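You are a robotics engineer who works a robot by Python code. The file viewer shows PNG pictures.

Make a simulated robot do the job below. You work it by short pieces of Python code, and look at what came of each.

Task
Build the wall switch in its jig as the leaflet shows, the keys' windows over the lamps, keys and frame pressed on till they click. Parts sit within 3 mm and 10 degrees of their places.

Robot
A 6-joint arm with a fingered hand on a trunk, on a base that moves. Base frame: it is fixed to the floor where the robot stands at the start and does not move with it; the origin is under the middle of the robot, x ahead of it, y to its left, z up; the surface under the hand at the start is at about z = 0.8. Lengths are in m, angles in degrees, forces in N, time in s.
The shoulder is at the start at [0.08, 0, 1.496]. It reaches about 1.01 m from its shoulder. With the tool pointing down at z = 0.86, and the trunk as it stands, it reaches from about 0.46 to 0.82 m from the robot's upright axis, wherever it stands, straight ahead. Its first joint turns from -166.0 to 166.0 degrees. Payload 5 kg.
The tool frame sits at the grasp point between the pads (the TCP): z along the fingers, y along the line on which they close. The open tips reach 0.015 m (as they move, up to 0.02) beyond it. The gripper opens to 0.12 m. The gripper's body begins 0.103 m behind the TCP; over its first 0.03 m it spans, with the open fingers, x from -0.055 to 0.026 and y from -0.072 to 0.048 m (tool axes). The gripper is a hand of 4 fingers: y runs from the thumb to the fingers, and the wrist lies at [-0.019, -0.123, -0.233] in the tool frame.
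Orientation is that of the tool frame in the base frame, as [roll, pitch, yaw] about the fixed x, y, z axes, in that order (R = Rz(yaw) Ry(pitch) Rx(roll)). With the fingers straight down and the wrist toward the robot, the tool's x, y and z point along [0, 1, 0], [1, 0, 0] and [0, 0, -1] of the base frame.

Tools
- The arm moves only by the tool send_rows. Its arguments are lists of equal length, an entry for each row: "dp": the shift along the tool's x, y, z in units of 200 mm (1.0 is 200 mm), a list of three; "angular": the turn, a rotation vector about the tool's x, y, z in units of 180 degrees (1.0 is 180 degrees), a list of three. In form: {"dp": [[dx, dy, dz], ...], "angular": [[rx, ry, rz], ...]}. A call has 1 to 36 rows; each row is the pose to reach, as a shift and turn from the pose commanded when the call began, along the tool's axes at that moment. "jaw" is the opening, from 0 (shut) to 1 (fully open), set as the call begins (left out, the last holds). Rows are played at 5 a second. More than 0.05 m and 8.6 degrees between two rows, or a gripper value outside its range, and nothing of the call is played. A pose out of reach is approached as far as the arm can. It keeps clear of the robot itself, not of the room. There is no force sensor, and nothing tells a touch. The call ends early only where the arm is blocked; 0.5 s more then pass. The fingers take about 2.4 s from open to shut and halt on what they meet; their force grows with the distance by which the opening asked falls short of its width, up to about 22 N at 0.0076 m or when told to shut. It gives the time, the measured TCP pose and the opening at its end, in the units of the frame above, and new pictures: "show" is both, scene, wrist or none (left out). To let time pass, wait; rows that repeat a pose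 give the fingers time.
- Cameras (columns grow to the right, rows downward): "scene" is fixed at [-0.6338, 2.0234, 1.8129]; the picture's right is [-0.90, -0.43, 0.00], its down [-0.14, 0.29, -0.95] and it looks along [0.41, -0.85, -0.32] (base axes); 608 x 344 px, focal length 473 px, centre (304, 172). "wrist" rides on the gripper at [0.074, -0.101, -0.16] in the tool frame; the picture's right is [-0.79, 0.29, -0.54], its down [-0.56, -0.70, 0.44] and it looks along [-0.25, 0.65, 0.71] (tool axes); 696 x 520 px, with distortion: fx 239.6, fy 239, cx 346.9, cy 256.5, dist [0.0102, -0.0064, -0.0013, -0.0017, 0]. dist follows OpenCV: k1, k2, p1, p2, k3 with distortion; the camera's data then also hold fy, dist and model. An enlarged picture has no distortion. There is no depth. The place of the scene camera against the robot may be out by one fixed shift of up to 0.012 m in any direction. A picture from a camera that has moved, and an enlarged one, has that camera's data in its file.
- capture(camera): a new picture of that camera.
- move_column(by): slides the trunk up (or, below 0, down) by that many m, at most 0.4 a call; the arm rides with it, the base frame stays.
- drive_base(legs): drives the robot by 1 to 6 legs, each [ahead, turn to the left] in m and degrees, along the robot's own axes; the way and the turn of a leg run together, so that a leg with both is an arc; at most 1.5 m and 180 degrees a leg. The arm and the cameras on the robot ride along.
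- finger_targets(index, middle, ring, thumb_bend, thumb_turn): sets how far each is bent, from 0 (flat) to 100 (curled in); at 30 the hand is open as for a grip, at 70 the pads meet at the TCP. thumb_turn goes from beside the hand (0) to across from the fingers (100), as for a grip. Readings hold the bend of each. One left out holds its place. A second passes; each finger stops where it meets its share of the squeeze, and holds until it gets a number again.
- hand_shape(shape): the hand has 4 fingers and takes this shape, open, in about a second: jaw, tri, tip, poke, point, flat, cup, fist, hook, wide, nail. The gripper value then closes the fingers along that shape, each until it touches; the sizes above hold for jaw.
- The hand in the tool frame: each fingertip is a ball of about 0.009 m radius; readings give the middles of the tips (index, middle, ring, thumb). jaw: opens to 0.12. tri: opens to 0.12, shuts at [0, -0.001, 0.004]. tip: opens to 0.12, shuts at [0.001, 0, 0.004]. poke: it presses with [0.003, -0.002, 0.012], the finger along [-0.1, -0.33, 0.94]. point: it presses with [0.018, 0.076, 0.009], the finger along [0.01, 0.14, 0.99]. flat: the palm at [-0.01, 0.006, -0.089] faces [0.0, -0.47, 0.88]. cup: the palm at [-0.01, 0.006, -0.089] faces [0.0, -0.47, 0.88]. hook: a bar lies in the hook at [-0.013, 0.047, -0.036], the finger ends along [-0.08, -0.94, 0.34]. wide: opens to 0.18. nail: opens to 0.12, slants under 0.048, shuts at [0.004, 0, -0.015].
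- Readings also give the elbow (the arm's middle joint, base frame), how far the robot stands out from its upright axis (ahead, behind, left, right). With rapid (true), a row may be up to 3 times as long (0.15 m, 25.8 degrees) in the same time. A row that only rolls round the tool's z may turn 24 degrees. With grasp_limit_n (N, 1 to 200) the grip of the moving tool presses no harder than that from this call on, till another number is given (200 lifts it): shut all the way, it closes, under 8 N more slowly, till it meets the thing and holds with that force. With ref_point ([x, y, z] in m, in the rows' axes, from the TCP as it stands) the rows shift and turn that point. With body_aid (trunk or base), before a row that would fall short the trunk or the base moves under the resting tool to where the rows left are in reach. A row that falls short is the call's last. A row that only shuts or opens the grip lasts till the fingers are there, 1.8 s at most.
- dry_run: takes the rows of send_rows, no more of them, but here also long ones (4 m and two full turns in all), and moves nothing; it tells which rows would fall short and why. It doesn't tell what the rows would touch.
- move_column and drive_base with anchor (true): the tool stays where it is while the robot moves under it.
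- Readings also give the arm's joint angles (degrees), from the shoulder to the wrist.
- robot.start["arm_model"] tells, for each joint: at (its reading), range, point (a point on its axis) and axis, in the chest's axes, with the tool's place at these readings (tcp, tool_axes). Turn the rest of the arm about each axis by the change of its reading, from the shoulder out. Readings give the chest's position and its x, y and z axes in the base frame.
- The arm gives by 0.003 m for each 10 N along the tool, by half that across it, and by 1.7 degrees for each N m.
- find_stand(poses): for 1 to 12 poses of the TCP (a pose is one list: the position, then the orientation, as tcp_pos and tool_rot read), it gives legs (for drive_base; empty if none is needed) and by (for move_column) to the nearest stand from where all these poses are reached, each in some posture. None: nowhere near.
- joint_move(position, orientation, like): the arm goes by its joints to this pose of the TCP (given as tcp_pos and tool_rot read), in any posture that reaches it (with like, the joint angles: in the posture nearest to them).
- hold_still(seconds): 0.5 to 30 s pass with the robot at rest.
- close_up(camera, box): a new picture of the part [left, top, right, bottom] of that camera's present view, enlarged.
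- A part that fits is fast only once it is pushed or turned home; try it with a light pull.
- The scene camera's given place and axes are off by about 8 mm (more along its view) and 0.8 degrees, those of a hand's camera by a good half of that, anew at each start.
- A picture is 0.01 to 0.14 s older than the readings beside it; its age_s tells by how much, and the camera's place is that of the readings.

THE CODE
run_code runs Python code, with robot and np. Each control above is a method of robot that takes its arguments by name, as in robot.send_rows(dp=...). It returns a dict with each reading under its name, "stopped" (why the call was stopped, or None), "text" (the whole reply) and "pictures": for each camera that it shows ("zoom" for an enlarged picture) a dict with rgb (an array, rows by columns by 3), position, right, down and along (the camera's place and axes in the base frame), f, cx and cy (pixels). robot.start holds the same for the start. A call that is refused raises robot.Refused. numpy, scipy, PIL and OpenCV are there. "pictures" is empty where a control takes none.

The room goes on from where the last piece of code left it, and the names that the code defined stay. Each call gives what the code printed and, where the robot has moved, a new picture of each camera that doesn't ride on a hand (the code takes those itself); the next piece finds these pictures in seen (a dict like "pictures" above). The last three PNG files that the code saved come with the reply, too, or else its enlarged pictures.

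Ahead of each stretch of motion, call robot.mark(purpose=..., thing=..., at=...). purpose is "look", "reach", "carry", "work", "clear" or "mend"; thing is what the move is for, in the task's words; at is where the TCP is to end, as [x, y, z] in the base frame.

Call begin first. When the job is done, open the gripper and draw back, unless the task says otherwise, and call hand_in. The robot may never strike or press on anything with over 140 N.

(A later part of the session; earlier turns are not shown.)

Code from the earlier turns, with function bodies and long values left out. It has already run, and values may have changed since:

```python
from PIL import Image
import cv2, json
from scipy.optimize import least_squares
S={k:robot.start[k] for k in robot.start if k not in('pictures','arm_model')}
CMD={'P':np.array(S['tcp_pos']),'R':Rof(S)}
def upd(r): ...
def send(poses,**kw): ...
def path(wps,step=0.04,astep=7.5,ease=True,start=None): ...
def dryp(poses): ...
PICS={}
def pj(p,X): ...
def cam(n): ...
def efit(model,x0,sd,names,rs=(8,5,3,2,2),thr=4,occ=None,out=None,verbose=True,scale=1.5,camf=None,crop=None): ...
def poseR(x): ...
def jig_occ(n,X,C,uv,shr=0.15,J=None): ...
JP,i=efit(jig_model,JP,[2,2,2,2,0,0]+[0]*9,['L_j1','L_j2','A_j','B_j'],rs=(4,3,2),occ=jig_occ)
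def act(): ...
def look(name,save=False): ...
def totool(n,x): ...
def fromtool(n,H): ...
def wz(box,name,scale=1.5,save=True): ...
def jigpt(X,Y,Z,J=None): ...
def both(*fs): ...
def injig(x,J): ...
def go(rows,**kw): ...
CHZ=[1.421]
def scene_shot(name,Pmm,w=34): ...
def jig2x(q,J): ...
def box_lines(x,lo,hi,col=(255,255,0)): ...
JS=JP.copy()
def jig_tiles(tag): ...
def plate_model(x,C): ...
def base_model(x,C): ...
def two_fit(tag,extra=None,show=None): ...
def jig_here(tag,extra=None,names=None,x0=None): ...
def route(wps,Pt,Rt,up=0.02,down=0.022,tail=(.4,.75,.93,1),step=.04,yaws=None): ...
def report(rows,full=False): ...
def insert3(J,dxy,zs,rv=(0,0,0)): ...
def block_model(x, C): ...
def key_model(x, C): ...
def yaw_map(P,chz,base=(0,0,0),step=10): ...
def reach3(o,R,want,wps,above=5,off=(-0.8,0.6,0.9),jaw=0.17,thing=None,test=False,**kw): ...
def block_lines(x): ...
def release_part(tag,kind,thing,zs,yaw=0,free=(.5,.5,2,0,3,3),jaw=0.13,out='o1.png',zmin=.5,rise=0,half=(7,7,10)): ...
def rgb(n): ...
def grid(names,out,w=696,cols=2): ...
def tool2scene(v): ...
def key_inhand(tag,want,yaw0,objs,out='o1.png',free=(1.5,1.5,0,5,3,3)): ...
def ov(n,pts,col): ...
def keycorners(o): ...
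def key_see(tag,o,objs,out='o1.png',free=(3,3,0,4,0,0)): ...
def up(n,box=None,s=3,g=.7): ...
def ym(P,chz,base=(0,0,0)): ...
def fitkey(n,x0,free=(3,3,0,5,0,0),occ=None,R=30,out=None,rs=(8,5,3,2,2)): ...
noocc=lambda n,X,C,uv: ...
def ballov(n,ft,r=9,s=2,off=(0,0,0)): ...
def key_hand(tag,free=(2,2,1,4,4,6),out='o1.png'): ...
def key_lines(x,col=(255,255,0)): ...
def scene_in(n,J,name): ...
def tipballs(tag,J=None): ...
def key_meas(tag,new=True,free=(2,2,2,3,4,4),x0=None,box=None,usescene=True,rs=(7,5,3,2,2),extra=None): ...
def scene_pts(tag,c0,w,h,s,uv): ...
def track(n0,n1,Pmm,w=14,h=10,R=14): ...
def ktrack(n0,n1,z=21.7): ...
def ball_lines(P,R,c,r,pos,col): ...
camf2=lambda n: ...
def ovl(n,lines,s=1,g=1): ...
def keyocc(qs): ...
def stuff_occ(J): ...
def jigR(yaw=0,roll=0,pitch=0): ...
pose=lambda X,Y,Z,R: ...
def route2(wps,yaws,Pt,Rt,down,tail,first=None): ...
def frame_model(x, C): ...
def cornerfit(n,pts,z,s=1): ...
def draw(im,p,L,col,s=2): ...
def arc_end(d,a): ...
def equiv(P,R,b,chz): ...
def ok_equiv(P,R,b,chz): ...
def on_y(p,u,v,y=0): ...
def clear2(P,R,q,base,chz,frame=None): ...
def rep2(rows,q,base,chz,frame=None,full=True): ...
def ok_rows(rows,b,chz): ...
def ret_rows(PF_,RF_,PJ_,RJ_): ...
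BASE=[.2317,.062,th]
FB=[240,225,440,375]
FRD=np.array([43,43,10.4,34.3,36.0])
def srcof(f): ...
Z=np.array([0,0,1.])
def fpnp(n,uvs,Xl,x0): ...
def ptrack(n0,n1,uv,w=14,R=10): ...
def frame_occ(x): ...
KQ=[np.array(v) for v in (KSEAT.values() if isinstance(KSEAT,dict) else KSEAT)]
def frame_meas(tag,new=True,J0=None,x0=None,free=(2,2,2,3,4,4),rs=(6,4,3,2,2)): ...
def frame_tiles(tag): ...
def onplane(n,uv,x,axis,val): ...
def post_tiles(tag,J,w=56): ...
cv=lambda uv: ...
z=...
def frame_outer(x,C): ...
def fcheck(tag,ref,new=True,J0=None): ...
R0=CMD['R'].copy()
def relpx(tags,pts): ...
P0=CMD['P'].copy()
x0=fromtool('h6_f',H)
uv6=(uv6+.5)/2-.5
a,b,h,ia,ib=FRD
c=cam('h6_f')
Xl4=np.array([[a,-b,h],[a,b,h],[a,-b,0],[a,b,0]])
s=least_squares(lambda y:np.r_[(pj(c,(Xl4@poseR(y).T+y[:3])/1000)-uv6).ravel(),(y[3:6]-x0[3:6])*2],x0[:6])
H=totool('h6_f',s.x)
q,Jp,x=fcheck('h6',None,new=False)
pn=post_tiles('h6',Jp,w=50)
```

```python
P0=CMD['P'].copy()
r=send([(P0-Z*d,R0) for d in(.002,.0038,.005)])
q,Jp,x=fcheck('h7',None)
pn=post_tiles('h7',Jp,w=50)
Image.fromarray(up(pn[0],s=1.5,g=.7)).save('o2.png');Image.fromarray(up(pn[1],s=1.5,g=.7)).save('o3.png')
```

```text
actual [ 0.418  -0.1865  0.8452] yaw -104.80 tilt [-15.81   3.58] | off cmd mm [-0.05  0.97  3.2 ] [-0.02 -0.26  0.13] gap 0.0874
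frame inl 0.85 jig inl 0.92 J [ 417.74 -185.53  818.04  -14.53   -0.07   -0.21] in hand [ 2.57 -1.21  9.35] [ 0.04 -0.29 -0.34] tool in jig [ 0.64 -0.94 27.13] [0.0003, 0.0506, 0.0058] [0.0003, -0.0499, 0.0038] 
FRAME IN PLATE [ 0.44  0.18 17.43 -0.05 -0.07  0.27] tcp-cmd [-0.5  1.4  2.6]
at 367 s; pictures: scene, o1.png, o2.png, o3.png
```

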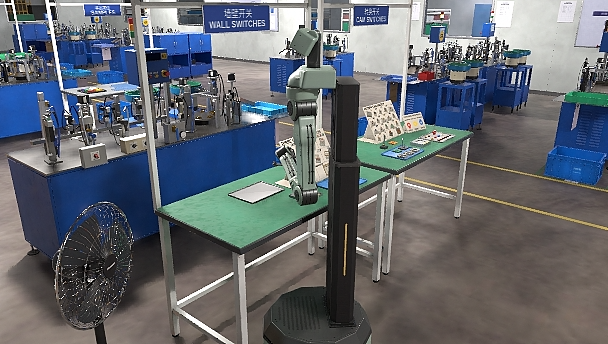

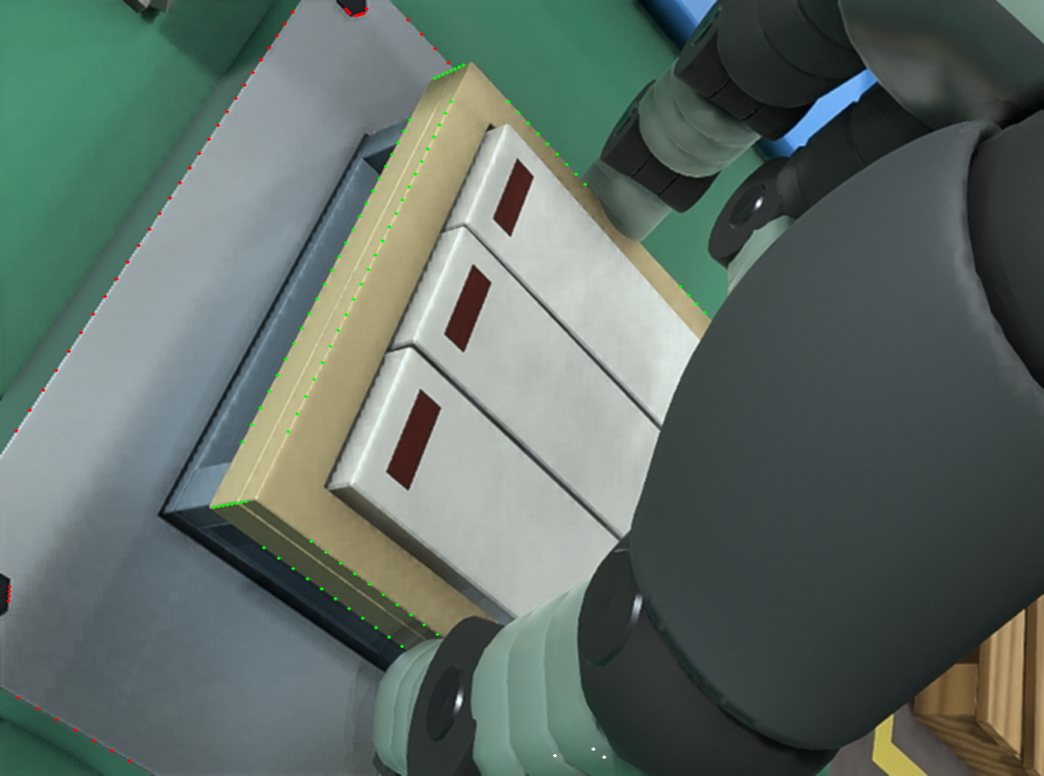

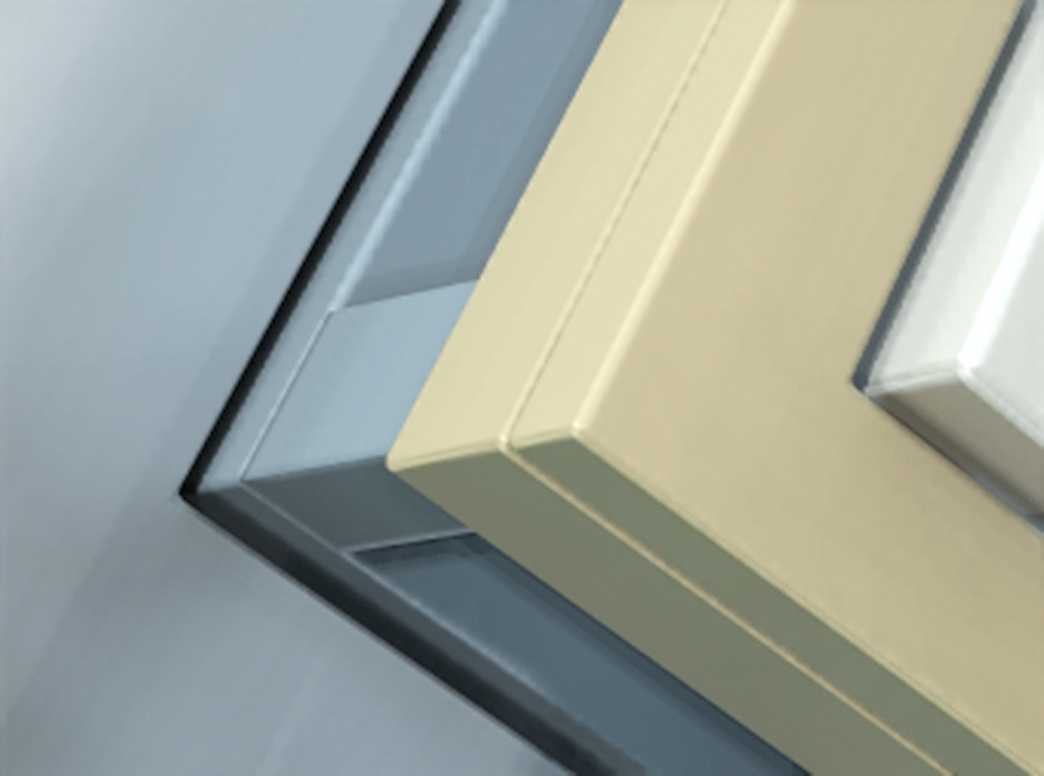

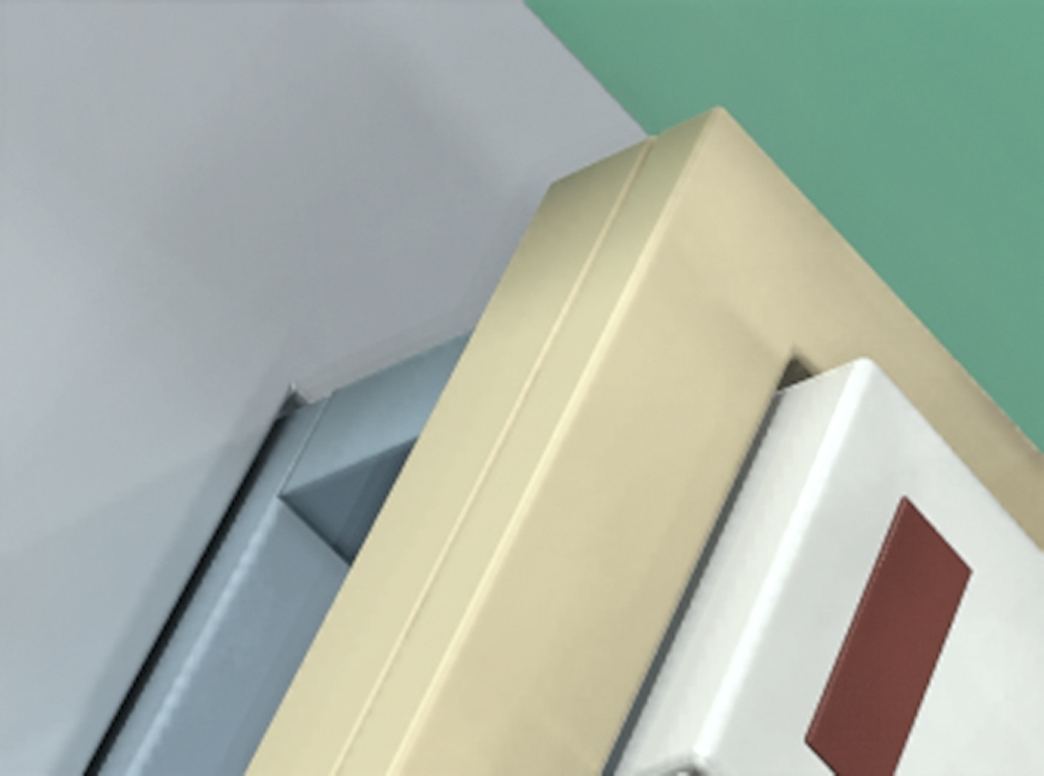

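```python
P0=CMD['P'].copy()
rows=[(P0,R0),(P0,R0),(P0,R0),(P0+Z*.003,R0),(P0+Z*.012,R0)]
rows+=path([(P0+Z*.05,R0),(P0+[0.0,0.005,.115],R0)],start=rows[-1],step=.035)
rep2(rows,np.array(S['joint angles']),BASE,CHZ[0]);print(dryp(rows))
```

```text
[[   0.418   -0.188    0.842 -104.927   73.     -14.     128.     -42.    -104.      42.       0.      78.       0.      76.     893.   ]
 [   0.418   -0.188    0.842 -104.927   73.     -14.     128.     -42.    -104.      42.       0.      78.       0.      76.     893.   ]
 [   0.418   -0.188    0.842 -104.927   73.     -14.     128.     -42.    -104.      42.       0.      78.       0.      76.     893.   ]
 [   0.418   -0.188    0.845 -104.927   73.     -13.     129.     -42.    -105.      42.       0.      80.       0.      78.     893.   ]
 [   0.418   -0.188    0.854 -104.927   73.     -13.     130.     -42.    -106.      41.       0.      84.       0.      82.     893.   ]
 [   0.418   -0.188    0.873 -104.927   73.     -12.     133.     -43.    -109.      38.       0.      94.       0.      91.     892.   ]
 [   0.418   -0.187    0.907 -104.927   73.      -9.     137.     -45.    -114.      33.       0.     111.       0.     109.     890.   ]
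 [   0.418   -0.184    0.942 -104.927   73.      -8.     141.     -46.    -115.      29.      13.7    129.       0.     127.     890.   ]
 [   0.418   -0.183    0.957 -104.927   73.      -8.     143.     -47.    -115.      27.      22.5    137.       0.     135.     890.   ]]
n 9 leaflet arm 78.0 hand 76.0 ik 22.5 low 890.0
would fall short: row 8, 9 (row 8: joint 5 at its end (1 is at the shoulder); short by 0.021 m and 0.0 degrees; the last pose is in reach with the trunk moved by 0.05 m; with body_aid the robot looks for a place from which the rows are in reach)
fingertips at the last pose, as now bent (base frame): [[0.403, -0.23, 0.954], [0.426, -0.179, 1.029], [0.41, -0.173, 1.043], [0.429, -0.133, 0.954]]
at 367 s; pictures: scene
```

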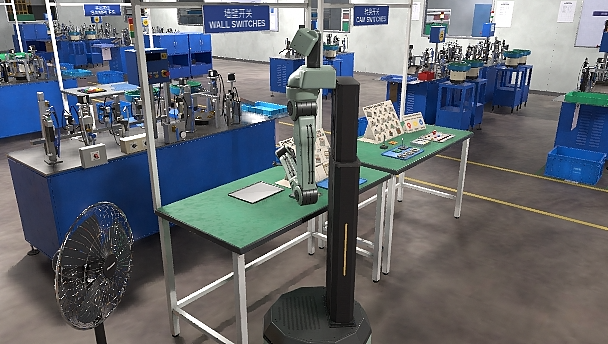

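```python
robot.mark(purpose='clear',thing='frame',at=[float(v) for v in P0+Z*.15])
r=send([(P0,R0)],jaw=1.0)
print(S['finger_gap'],S['fingertips'][0],S['fingertips'][3],S['t'])
assert S['finger_gap']>.108
r=go([(P0+Z*d,R0) for d in(.004,.016,.034,.05)])
r=robot.move_column(by=0.10);upd(r);CMD['P']=CMD['P']+Z*.10;CHZ[0]+=.10
print(r['text'])
look('e0');Image.fromarray(PICS['e0']['rgb']).save('o1.png')
c=cam('e0');u=pj(c,jigpt(0,0,15,Jp)/1000)[0];wz([u[0]-64,u[1]-48,u[0]+64,u[1]+48],'e0_f',save=False);Image.fromarray(up('e0_f',s=2,g=.8)).save('o2.png')
scene_shot('e0_s',jigpt(0,0,15,JS),w=40);Image.fromarray(up('e0_s',s=2,g=.7)).save('o3.png')
```

```text
0.1183 [0.0001, 0.0669, 0.0039] [0.0005, -0.0696, 0.0024] 369.4
t: 372.4
tcp_pos: [0.4187, -0.1857, 0.9937]
tool_rot: [179.1, 16.4, -14.9]
finger_gap: 0.1183
shape: tip
bend: [31.0, 93.0, 95.0, 30.0, 97.0]
fingertips: [[0.0001, 0.0669, 0.0039], [-0.0117, -0.0042, -0.0565], [-0.0334, -0.0074, -0.066], [0.0005, -0.0696, 0.0024]]
joint angles: [72.9, -10.6, 0.0, 135.3, -43.9, -111.1, 35.0]
elbow: [0.2739, 0.1275, 1.0611]
trunk travel left (down, up): [-0.745, 0.095]
robot x, y, heading: [0.231, 0.0625, 30.0]
stands out: [0.296, 0.296, 0.338, 0.378]
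chest position: [0.2318, 0.0625, 1.4674]
chest axes: [[0.8635, 0.5044, 0.0], [-0.5044, 0.8635, 0.0], [0.0001, 0.0, 1.0]]
actual [ 0.4155 -0.1857  0.9935] yaw -104.62 tilt [-15.99   3.44] | off cmd mm [-2.54  1.82  1.54] [-0.12 -0.09  0.31] gap 0.1183
at 372 s; pictures: scene, o1.png, o2.png, o3.png
```

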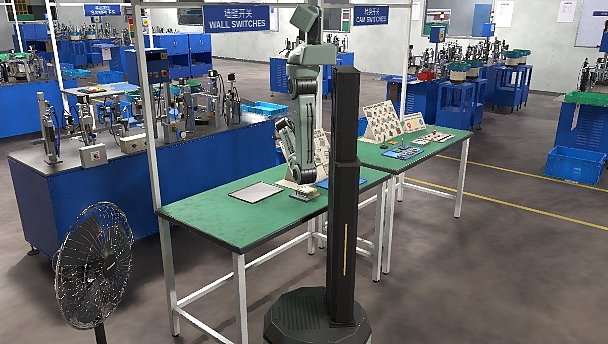

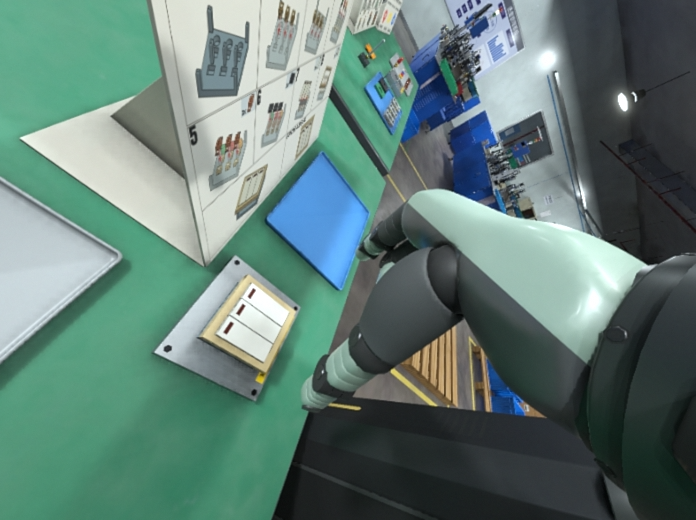

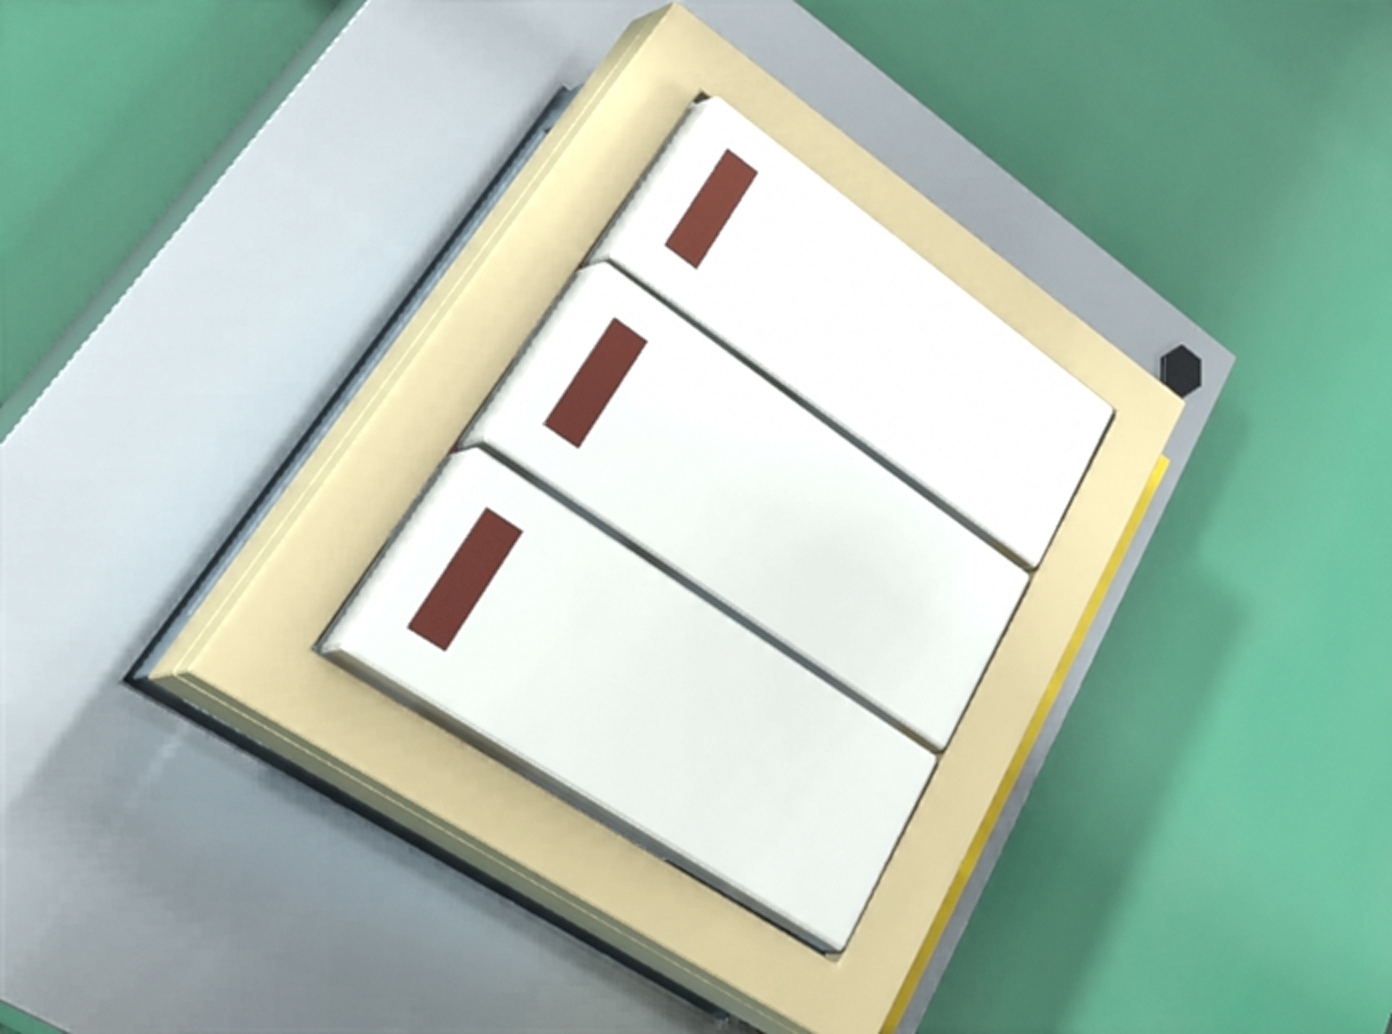

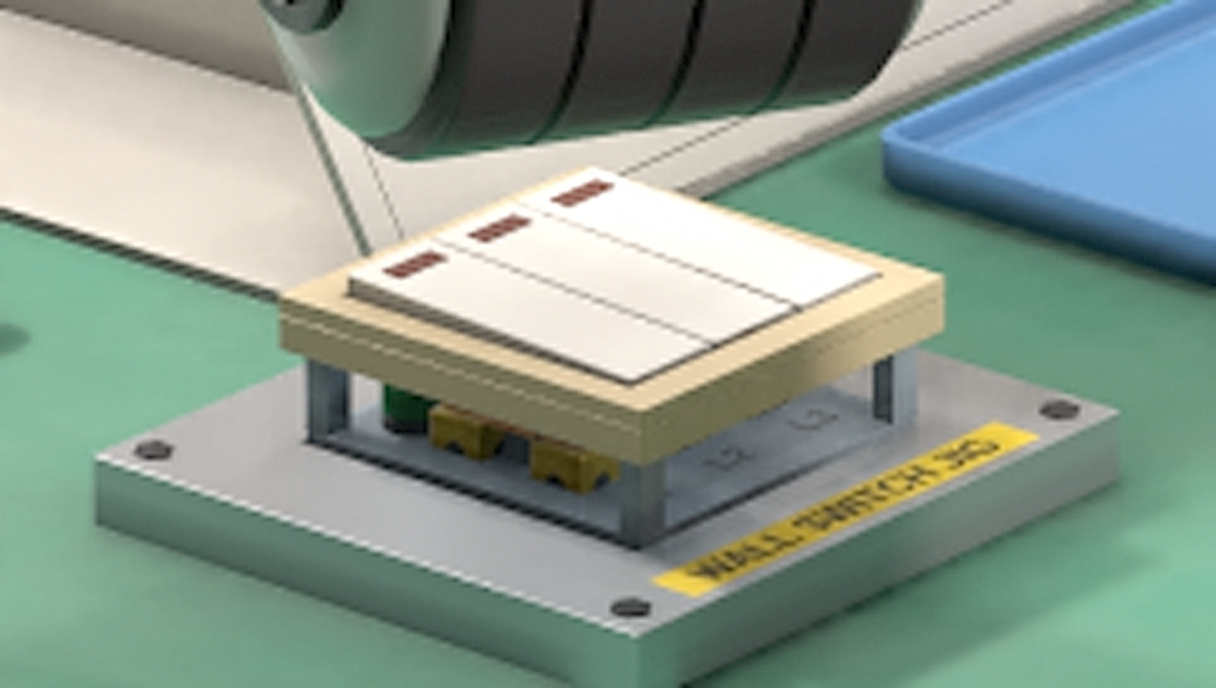

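```python
JP0=JP.copy();jig_tiles('e0')
names=[n for n in('e0_j','e0_j2','e0_j3','e0_j4','e0_f') if n in PICS]
xq=jig2x(np.array([0,0,16.8,0,0,0.]),Jp)
Je,ie=efit(plate_model,Jp,[3,3,2,.5,.15,.15]+[0]*9,names,rs=(22,14,8,4,2,2),occ=both(jig_occ,frame_occ(xq),keyocc(KQ)),verbose=False)
ns=scene_in('e0_s',Je,'e0_sw')
xe,i=efit(frame_outer,np.r_[jig2x(np.array([0,0,16.8,0,0,0.]),Je),FRD],[1,1,1,1,1,1]+[0]*5,['e0_f',ns],rs=(6,4,3,2,2),verbose=False,camf=camf2)
print('plate inl',round(ie['inl'],2),'frame inl',round(i['inl'],2),'frame in jig',injig(xe,Je).round(2))
L=sum([key_lines(jig2x(k,Je)) for k in KQ],[])+box_lines(xe,[-43,-43,0],[43,43,10.4],(255,0,0))
Image.fromarray(np.hstack([ovl('e0_f',L,s=1),cv2.resize(ovl(ns,L,s=1.0,g=.7),(919,520))])).save('o1.png')
z=robot.close_up(camera='wrist',box=[170,0,370,150])['pictures']['zoom']['rgb'];Image.fromarray(z).resize((1392,1040),Image.BICUBIC).rotate(0).save('o2.png')
z=robot.close_up(camera='wrist',box=[170,90,370,240])['pictures']['zoom']['rgb'];Image.fromarray(z).resize((1392,1040),Image.BICUBIC).save('o3.png')
```

```text
plate inl 0.91 frame inl 0.81 frame in jig [ 0.05 -0.3  15.99  0.04 -0.19 -0.45]
Traceback (most recent call last):
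  File "code345", line 9, in <module>
    Image.fromarray(np.hstack([ovl('e0_f',L,s=1),cv2.resize(ovl(ns,L,s=1.0,g=.7),(919,520))])).save('o1.png')
                    ~~~~~~~~~^^^^^^^^^^^^^^^^^^^^^^^^^^^^^^^^^^^^^^^^^^^^^^^^^^^^^^^^^^^^^^^^
ValueError: all the input array dimensions except for the concatenation axis must match exactly, but along dimension 0, the array at index 0 has size 517 and the array at index 1 has size 520
at 372 s; pictures: 1542_zoom.png, 1543_zoom.png, 1544_zoom.png
```

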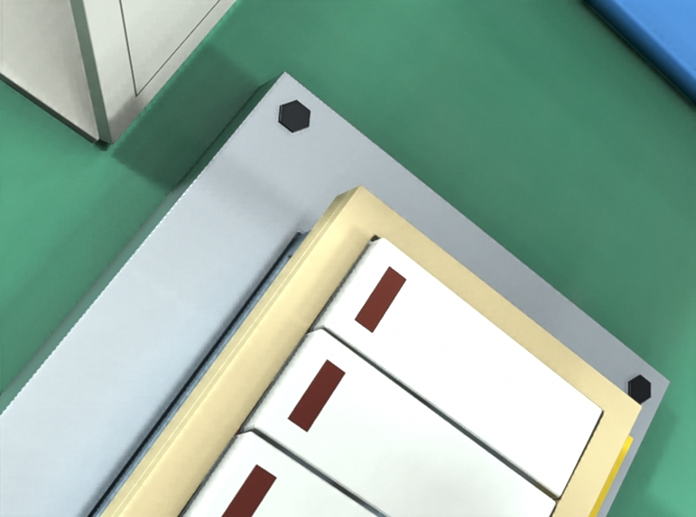

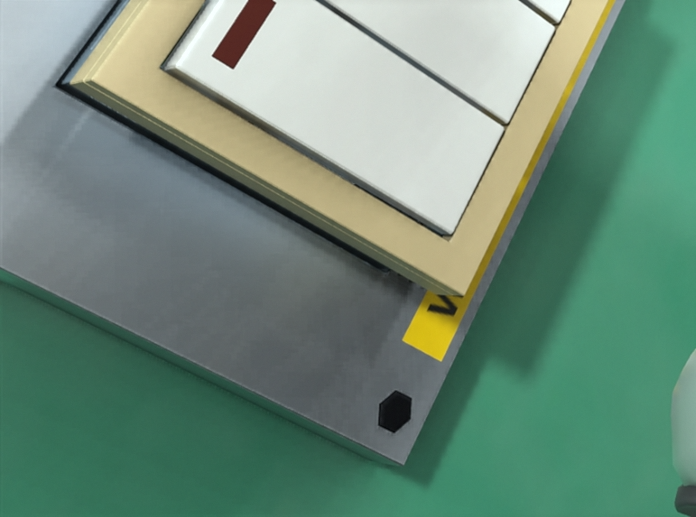

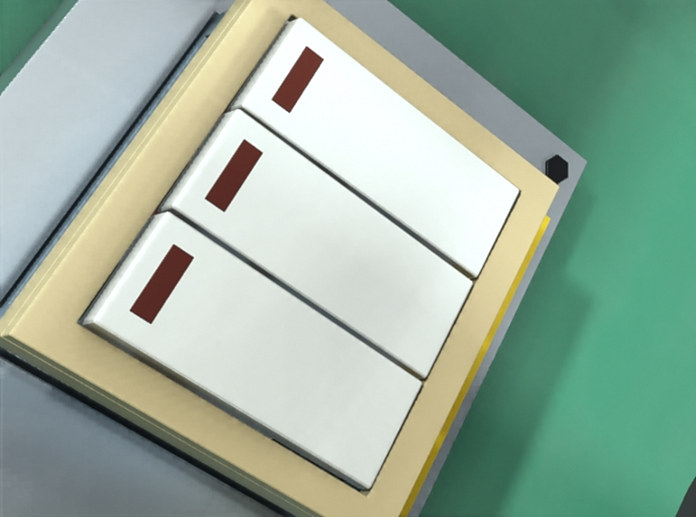

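```python
Image.fromarray(np.hstack([cv2.resize(ovl('e0_f',L,s=1),(696,520)),cv2.resize(ovl(ns,L,s=1,g=.7),(919,520))])).save('o1.png')
z=robot.close_up(camera='wrist',box=[170,0,370,150])['pictures']['zoom']['rgb'];Image.fromarray(z).resize((1392,1040),Image.BICUBIC).save('o2.png')
z=robot.close_up(camera='wrist',box=[170,90,370,240])['pictures']['zoom']['rgb'];Image.fromarray(z).resize((1392,1040),Image.BICUBIC).save('o3.png')
```

```text
at 372 s; pictures: o1.png, o2.png, o3.png
```

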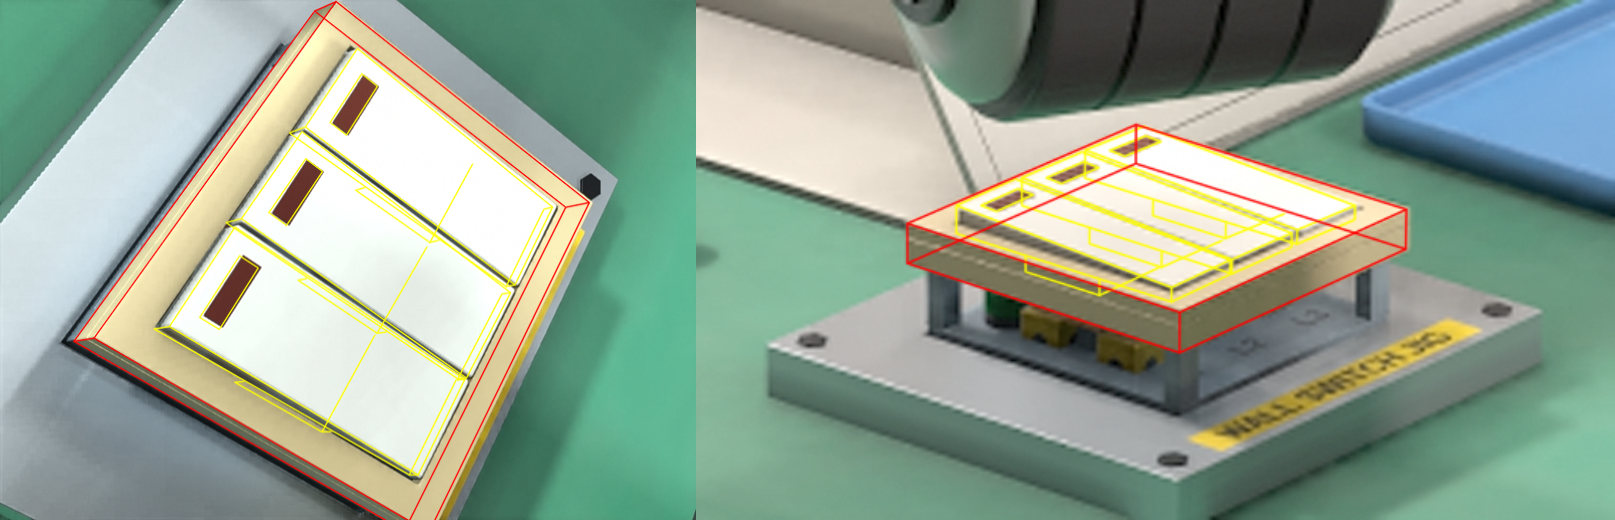

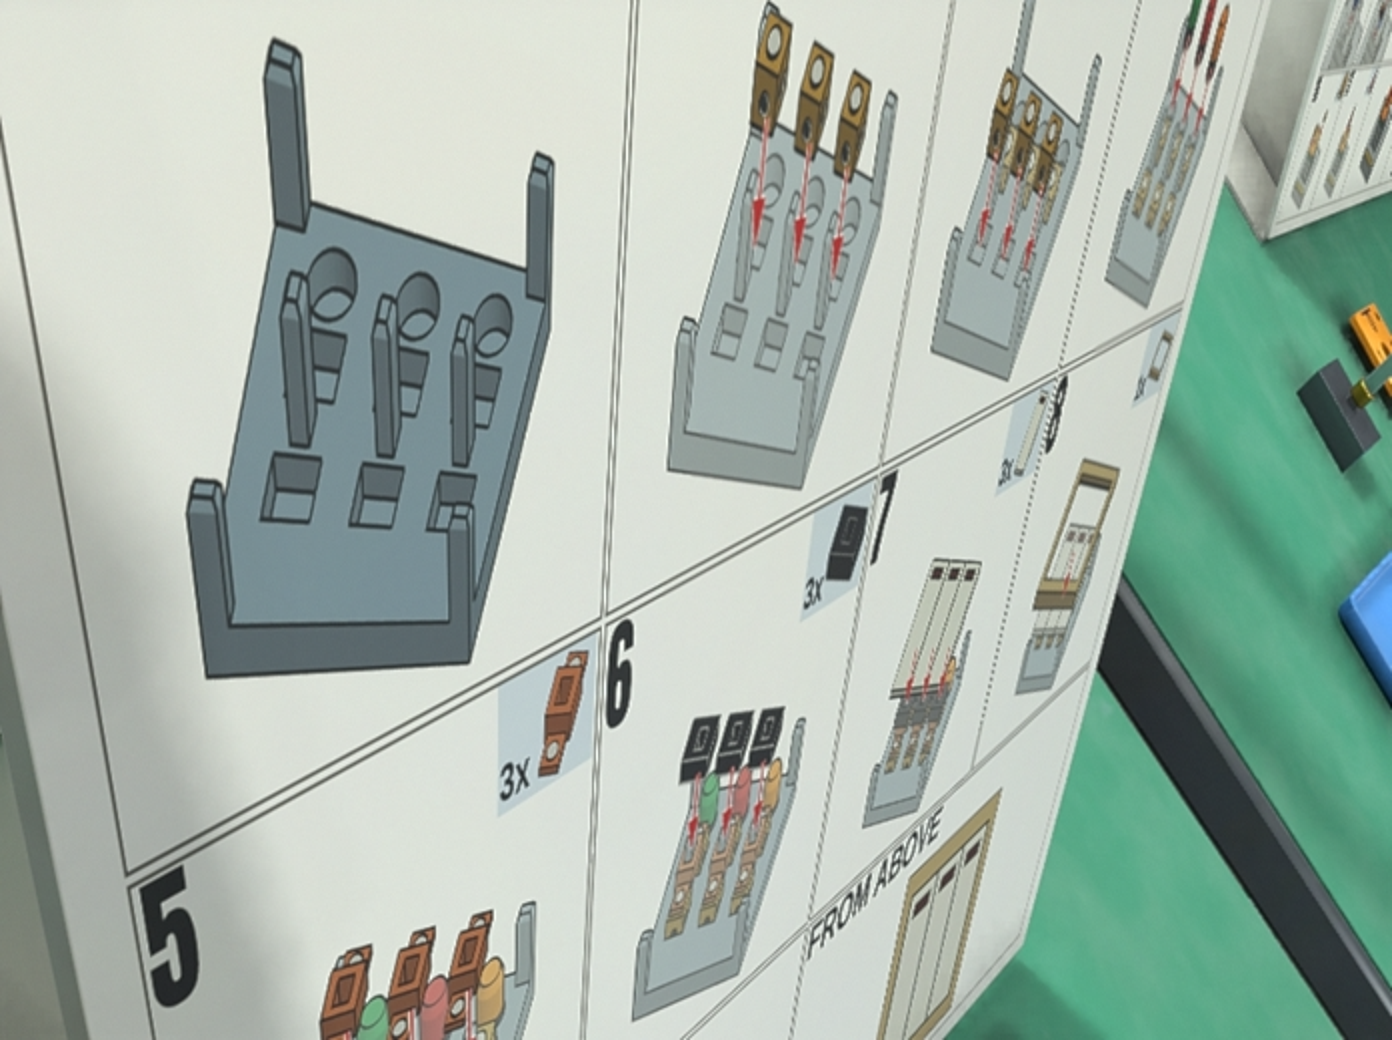

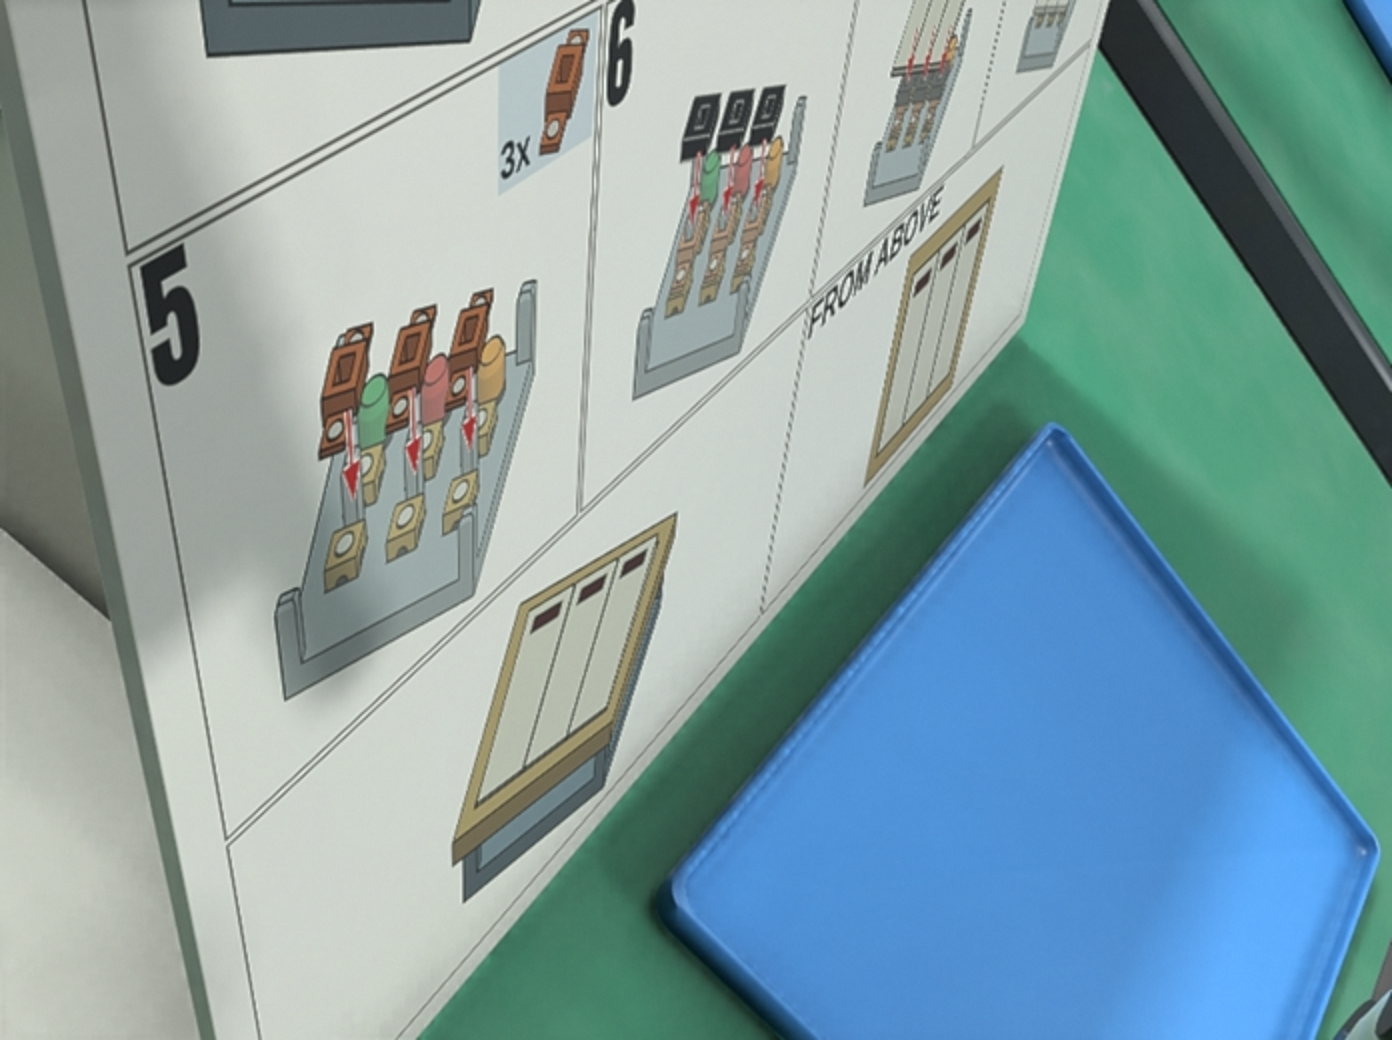

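Request:
hand_in()

```text
Handed in.
```

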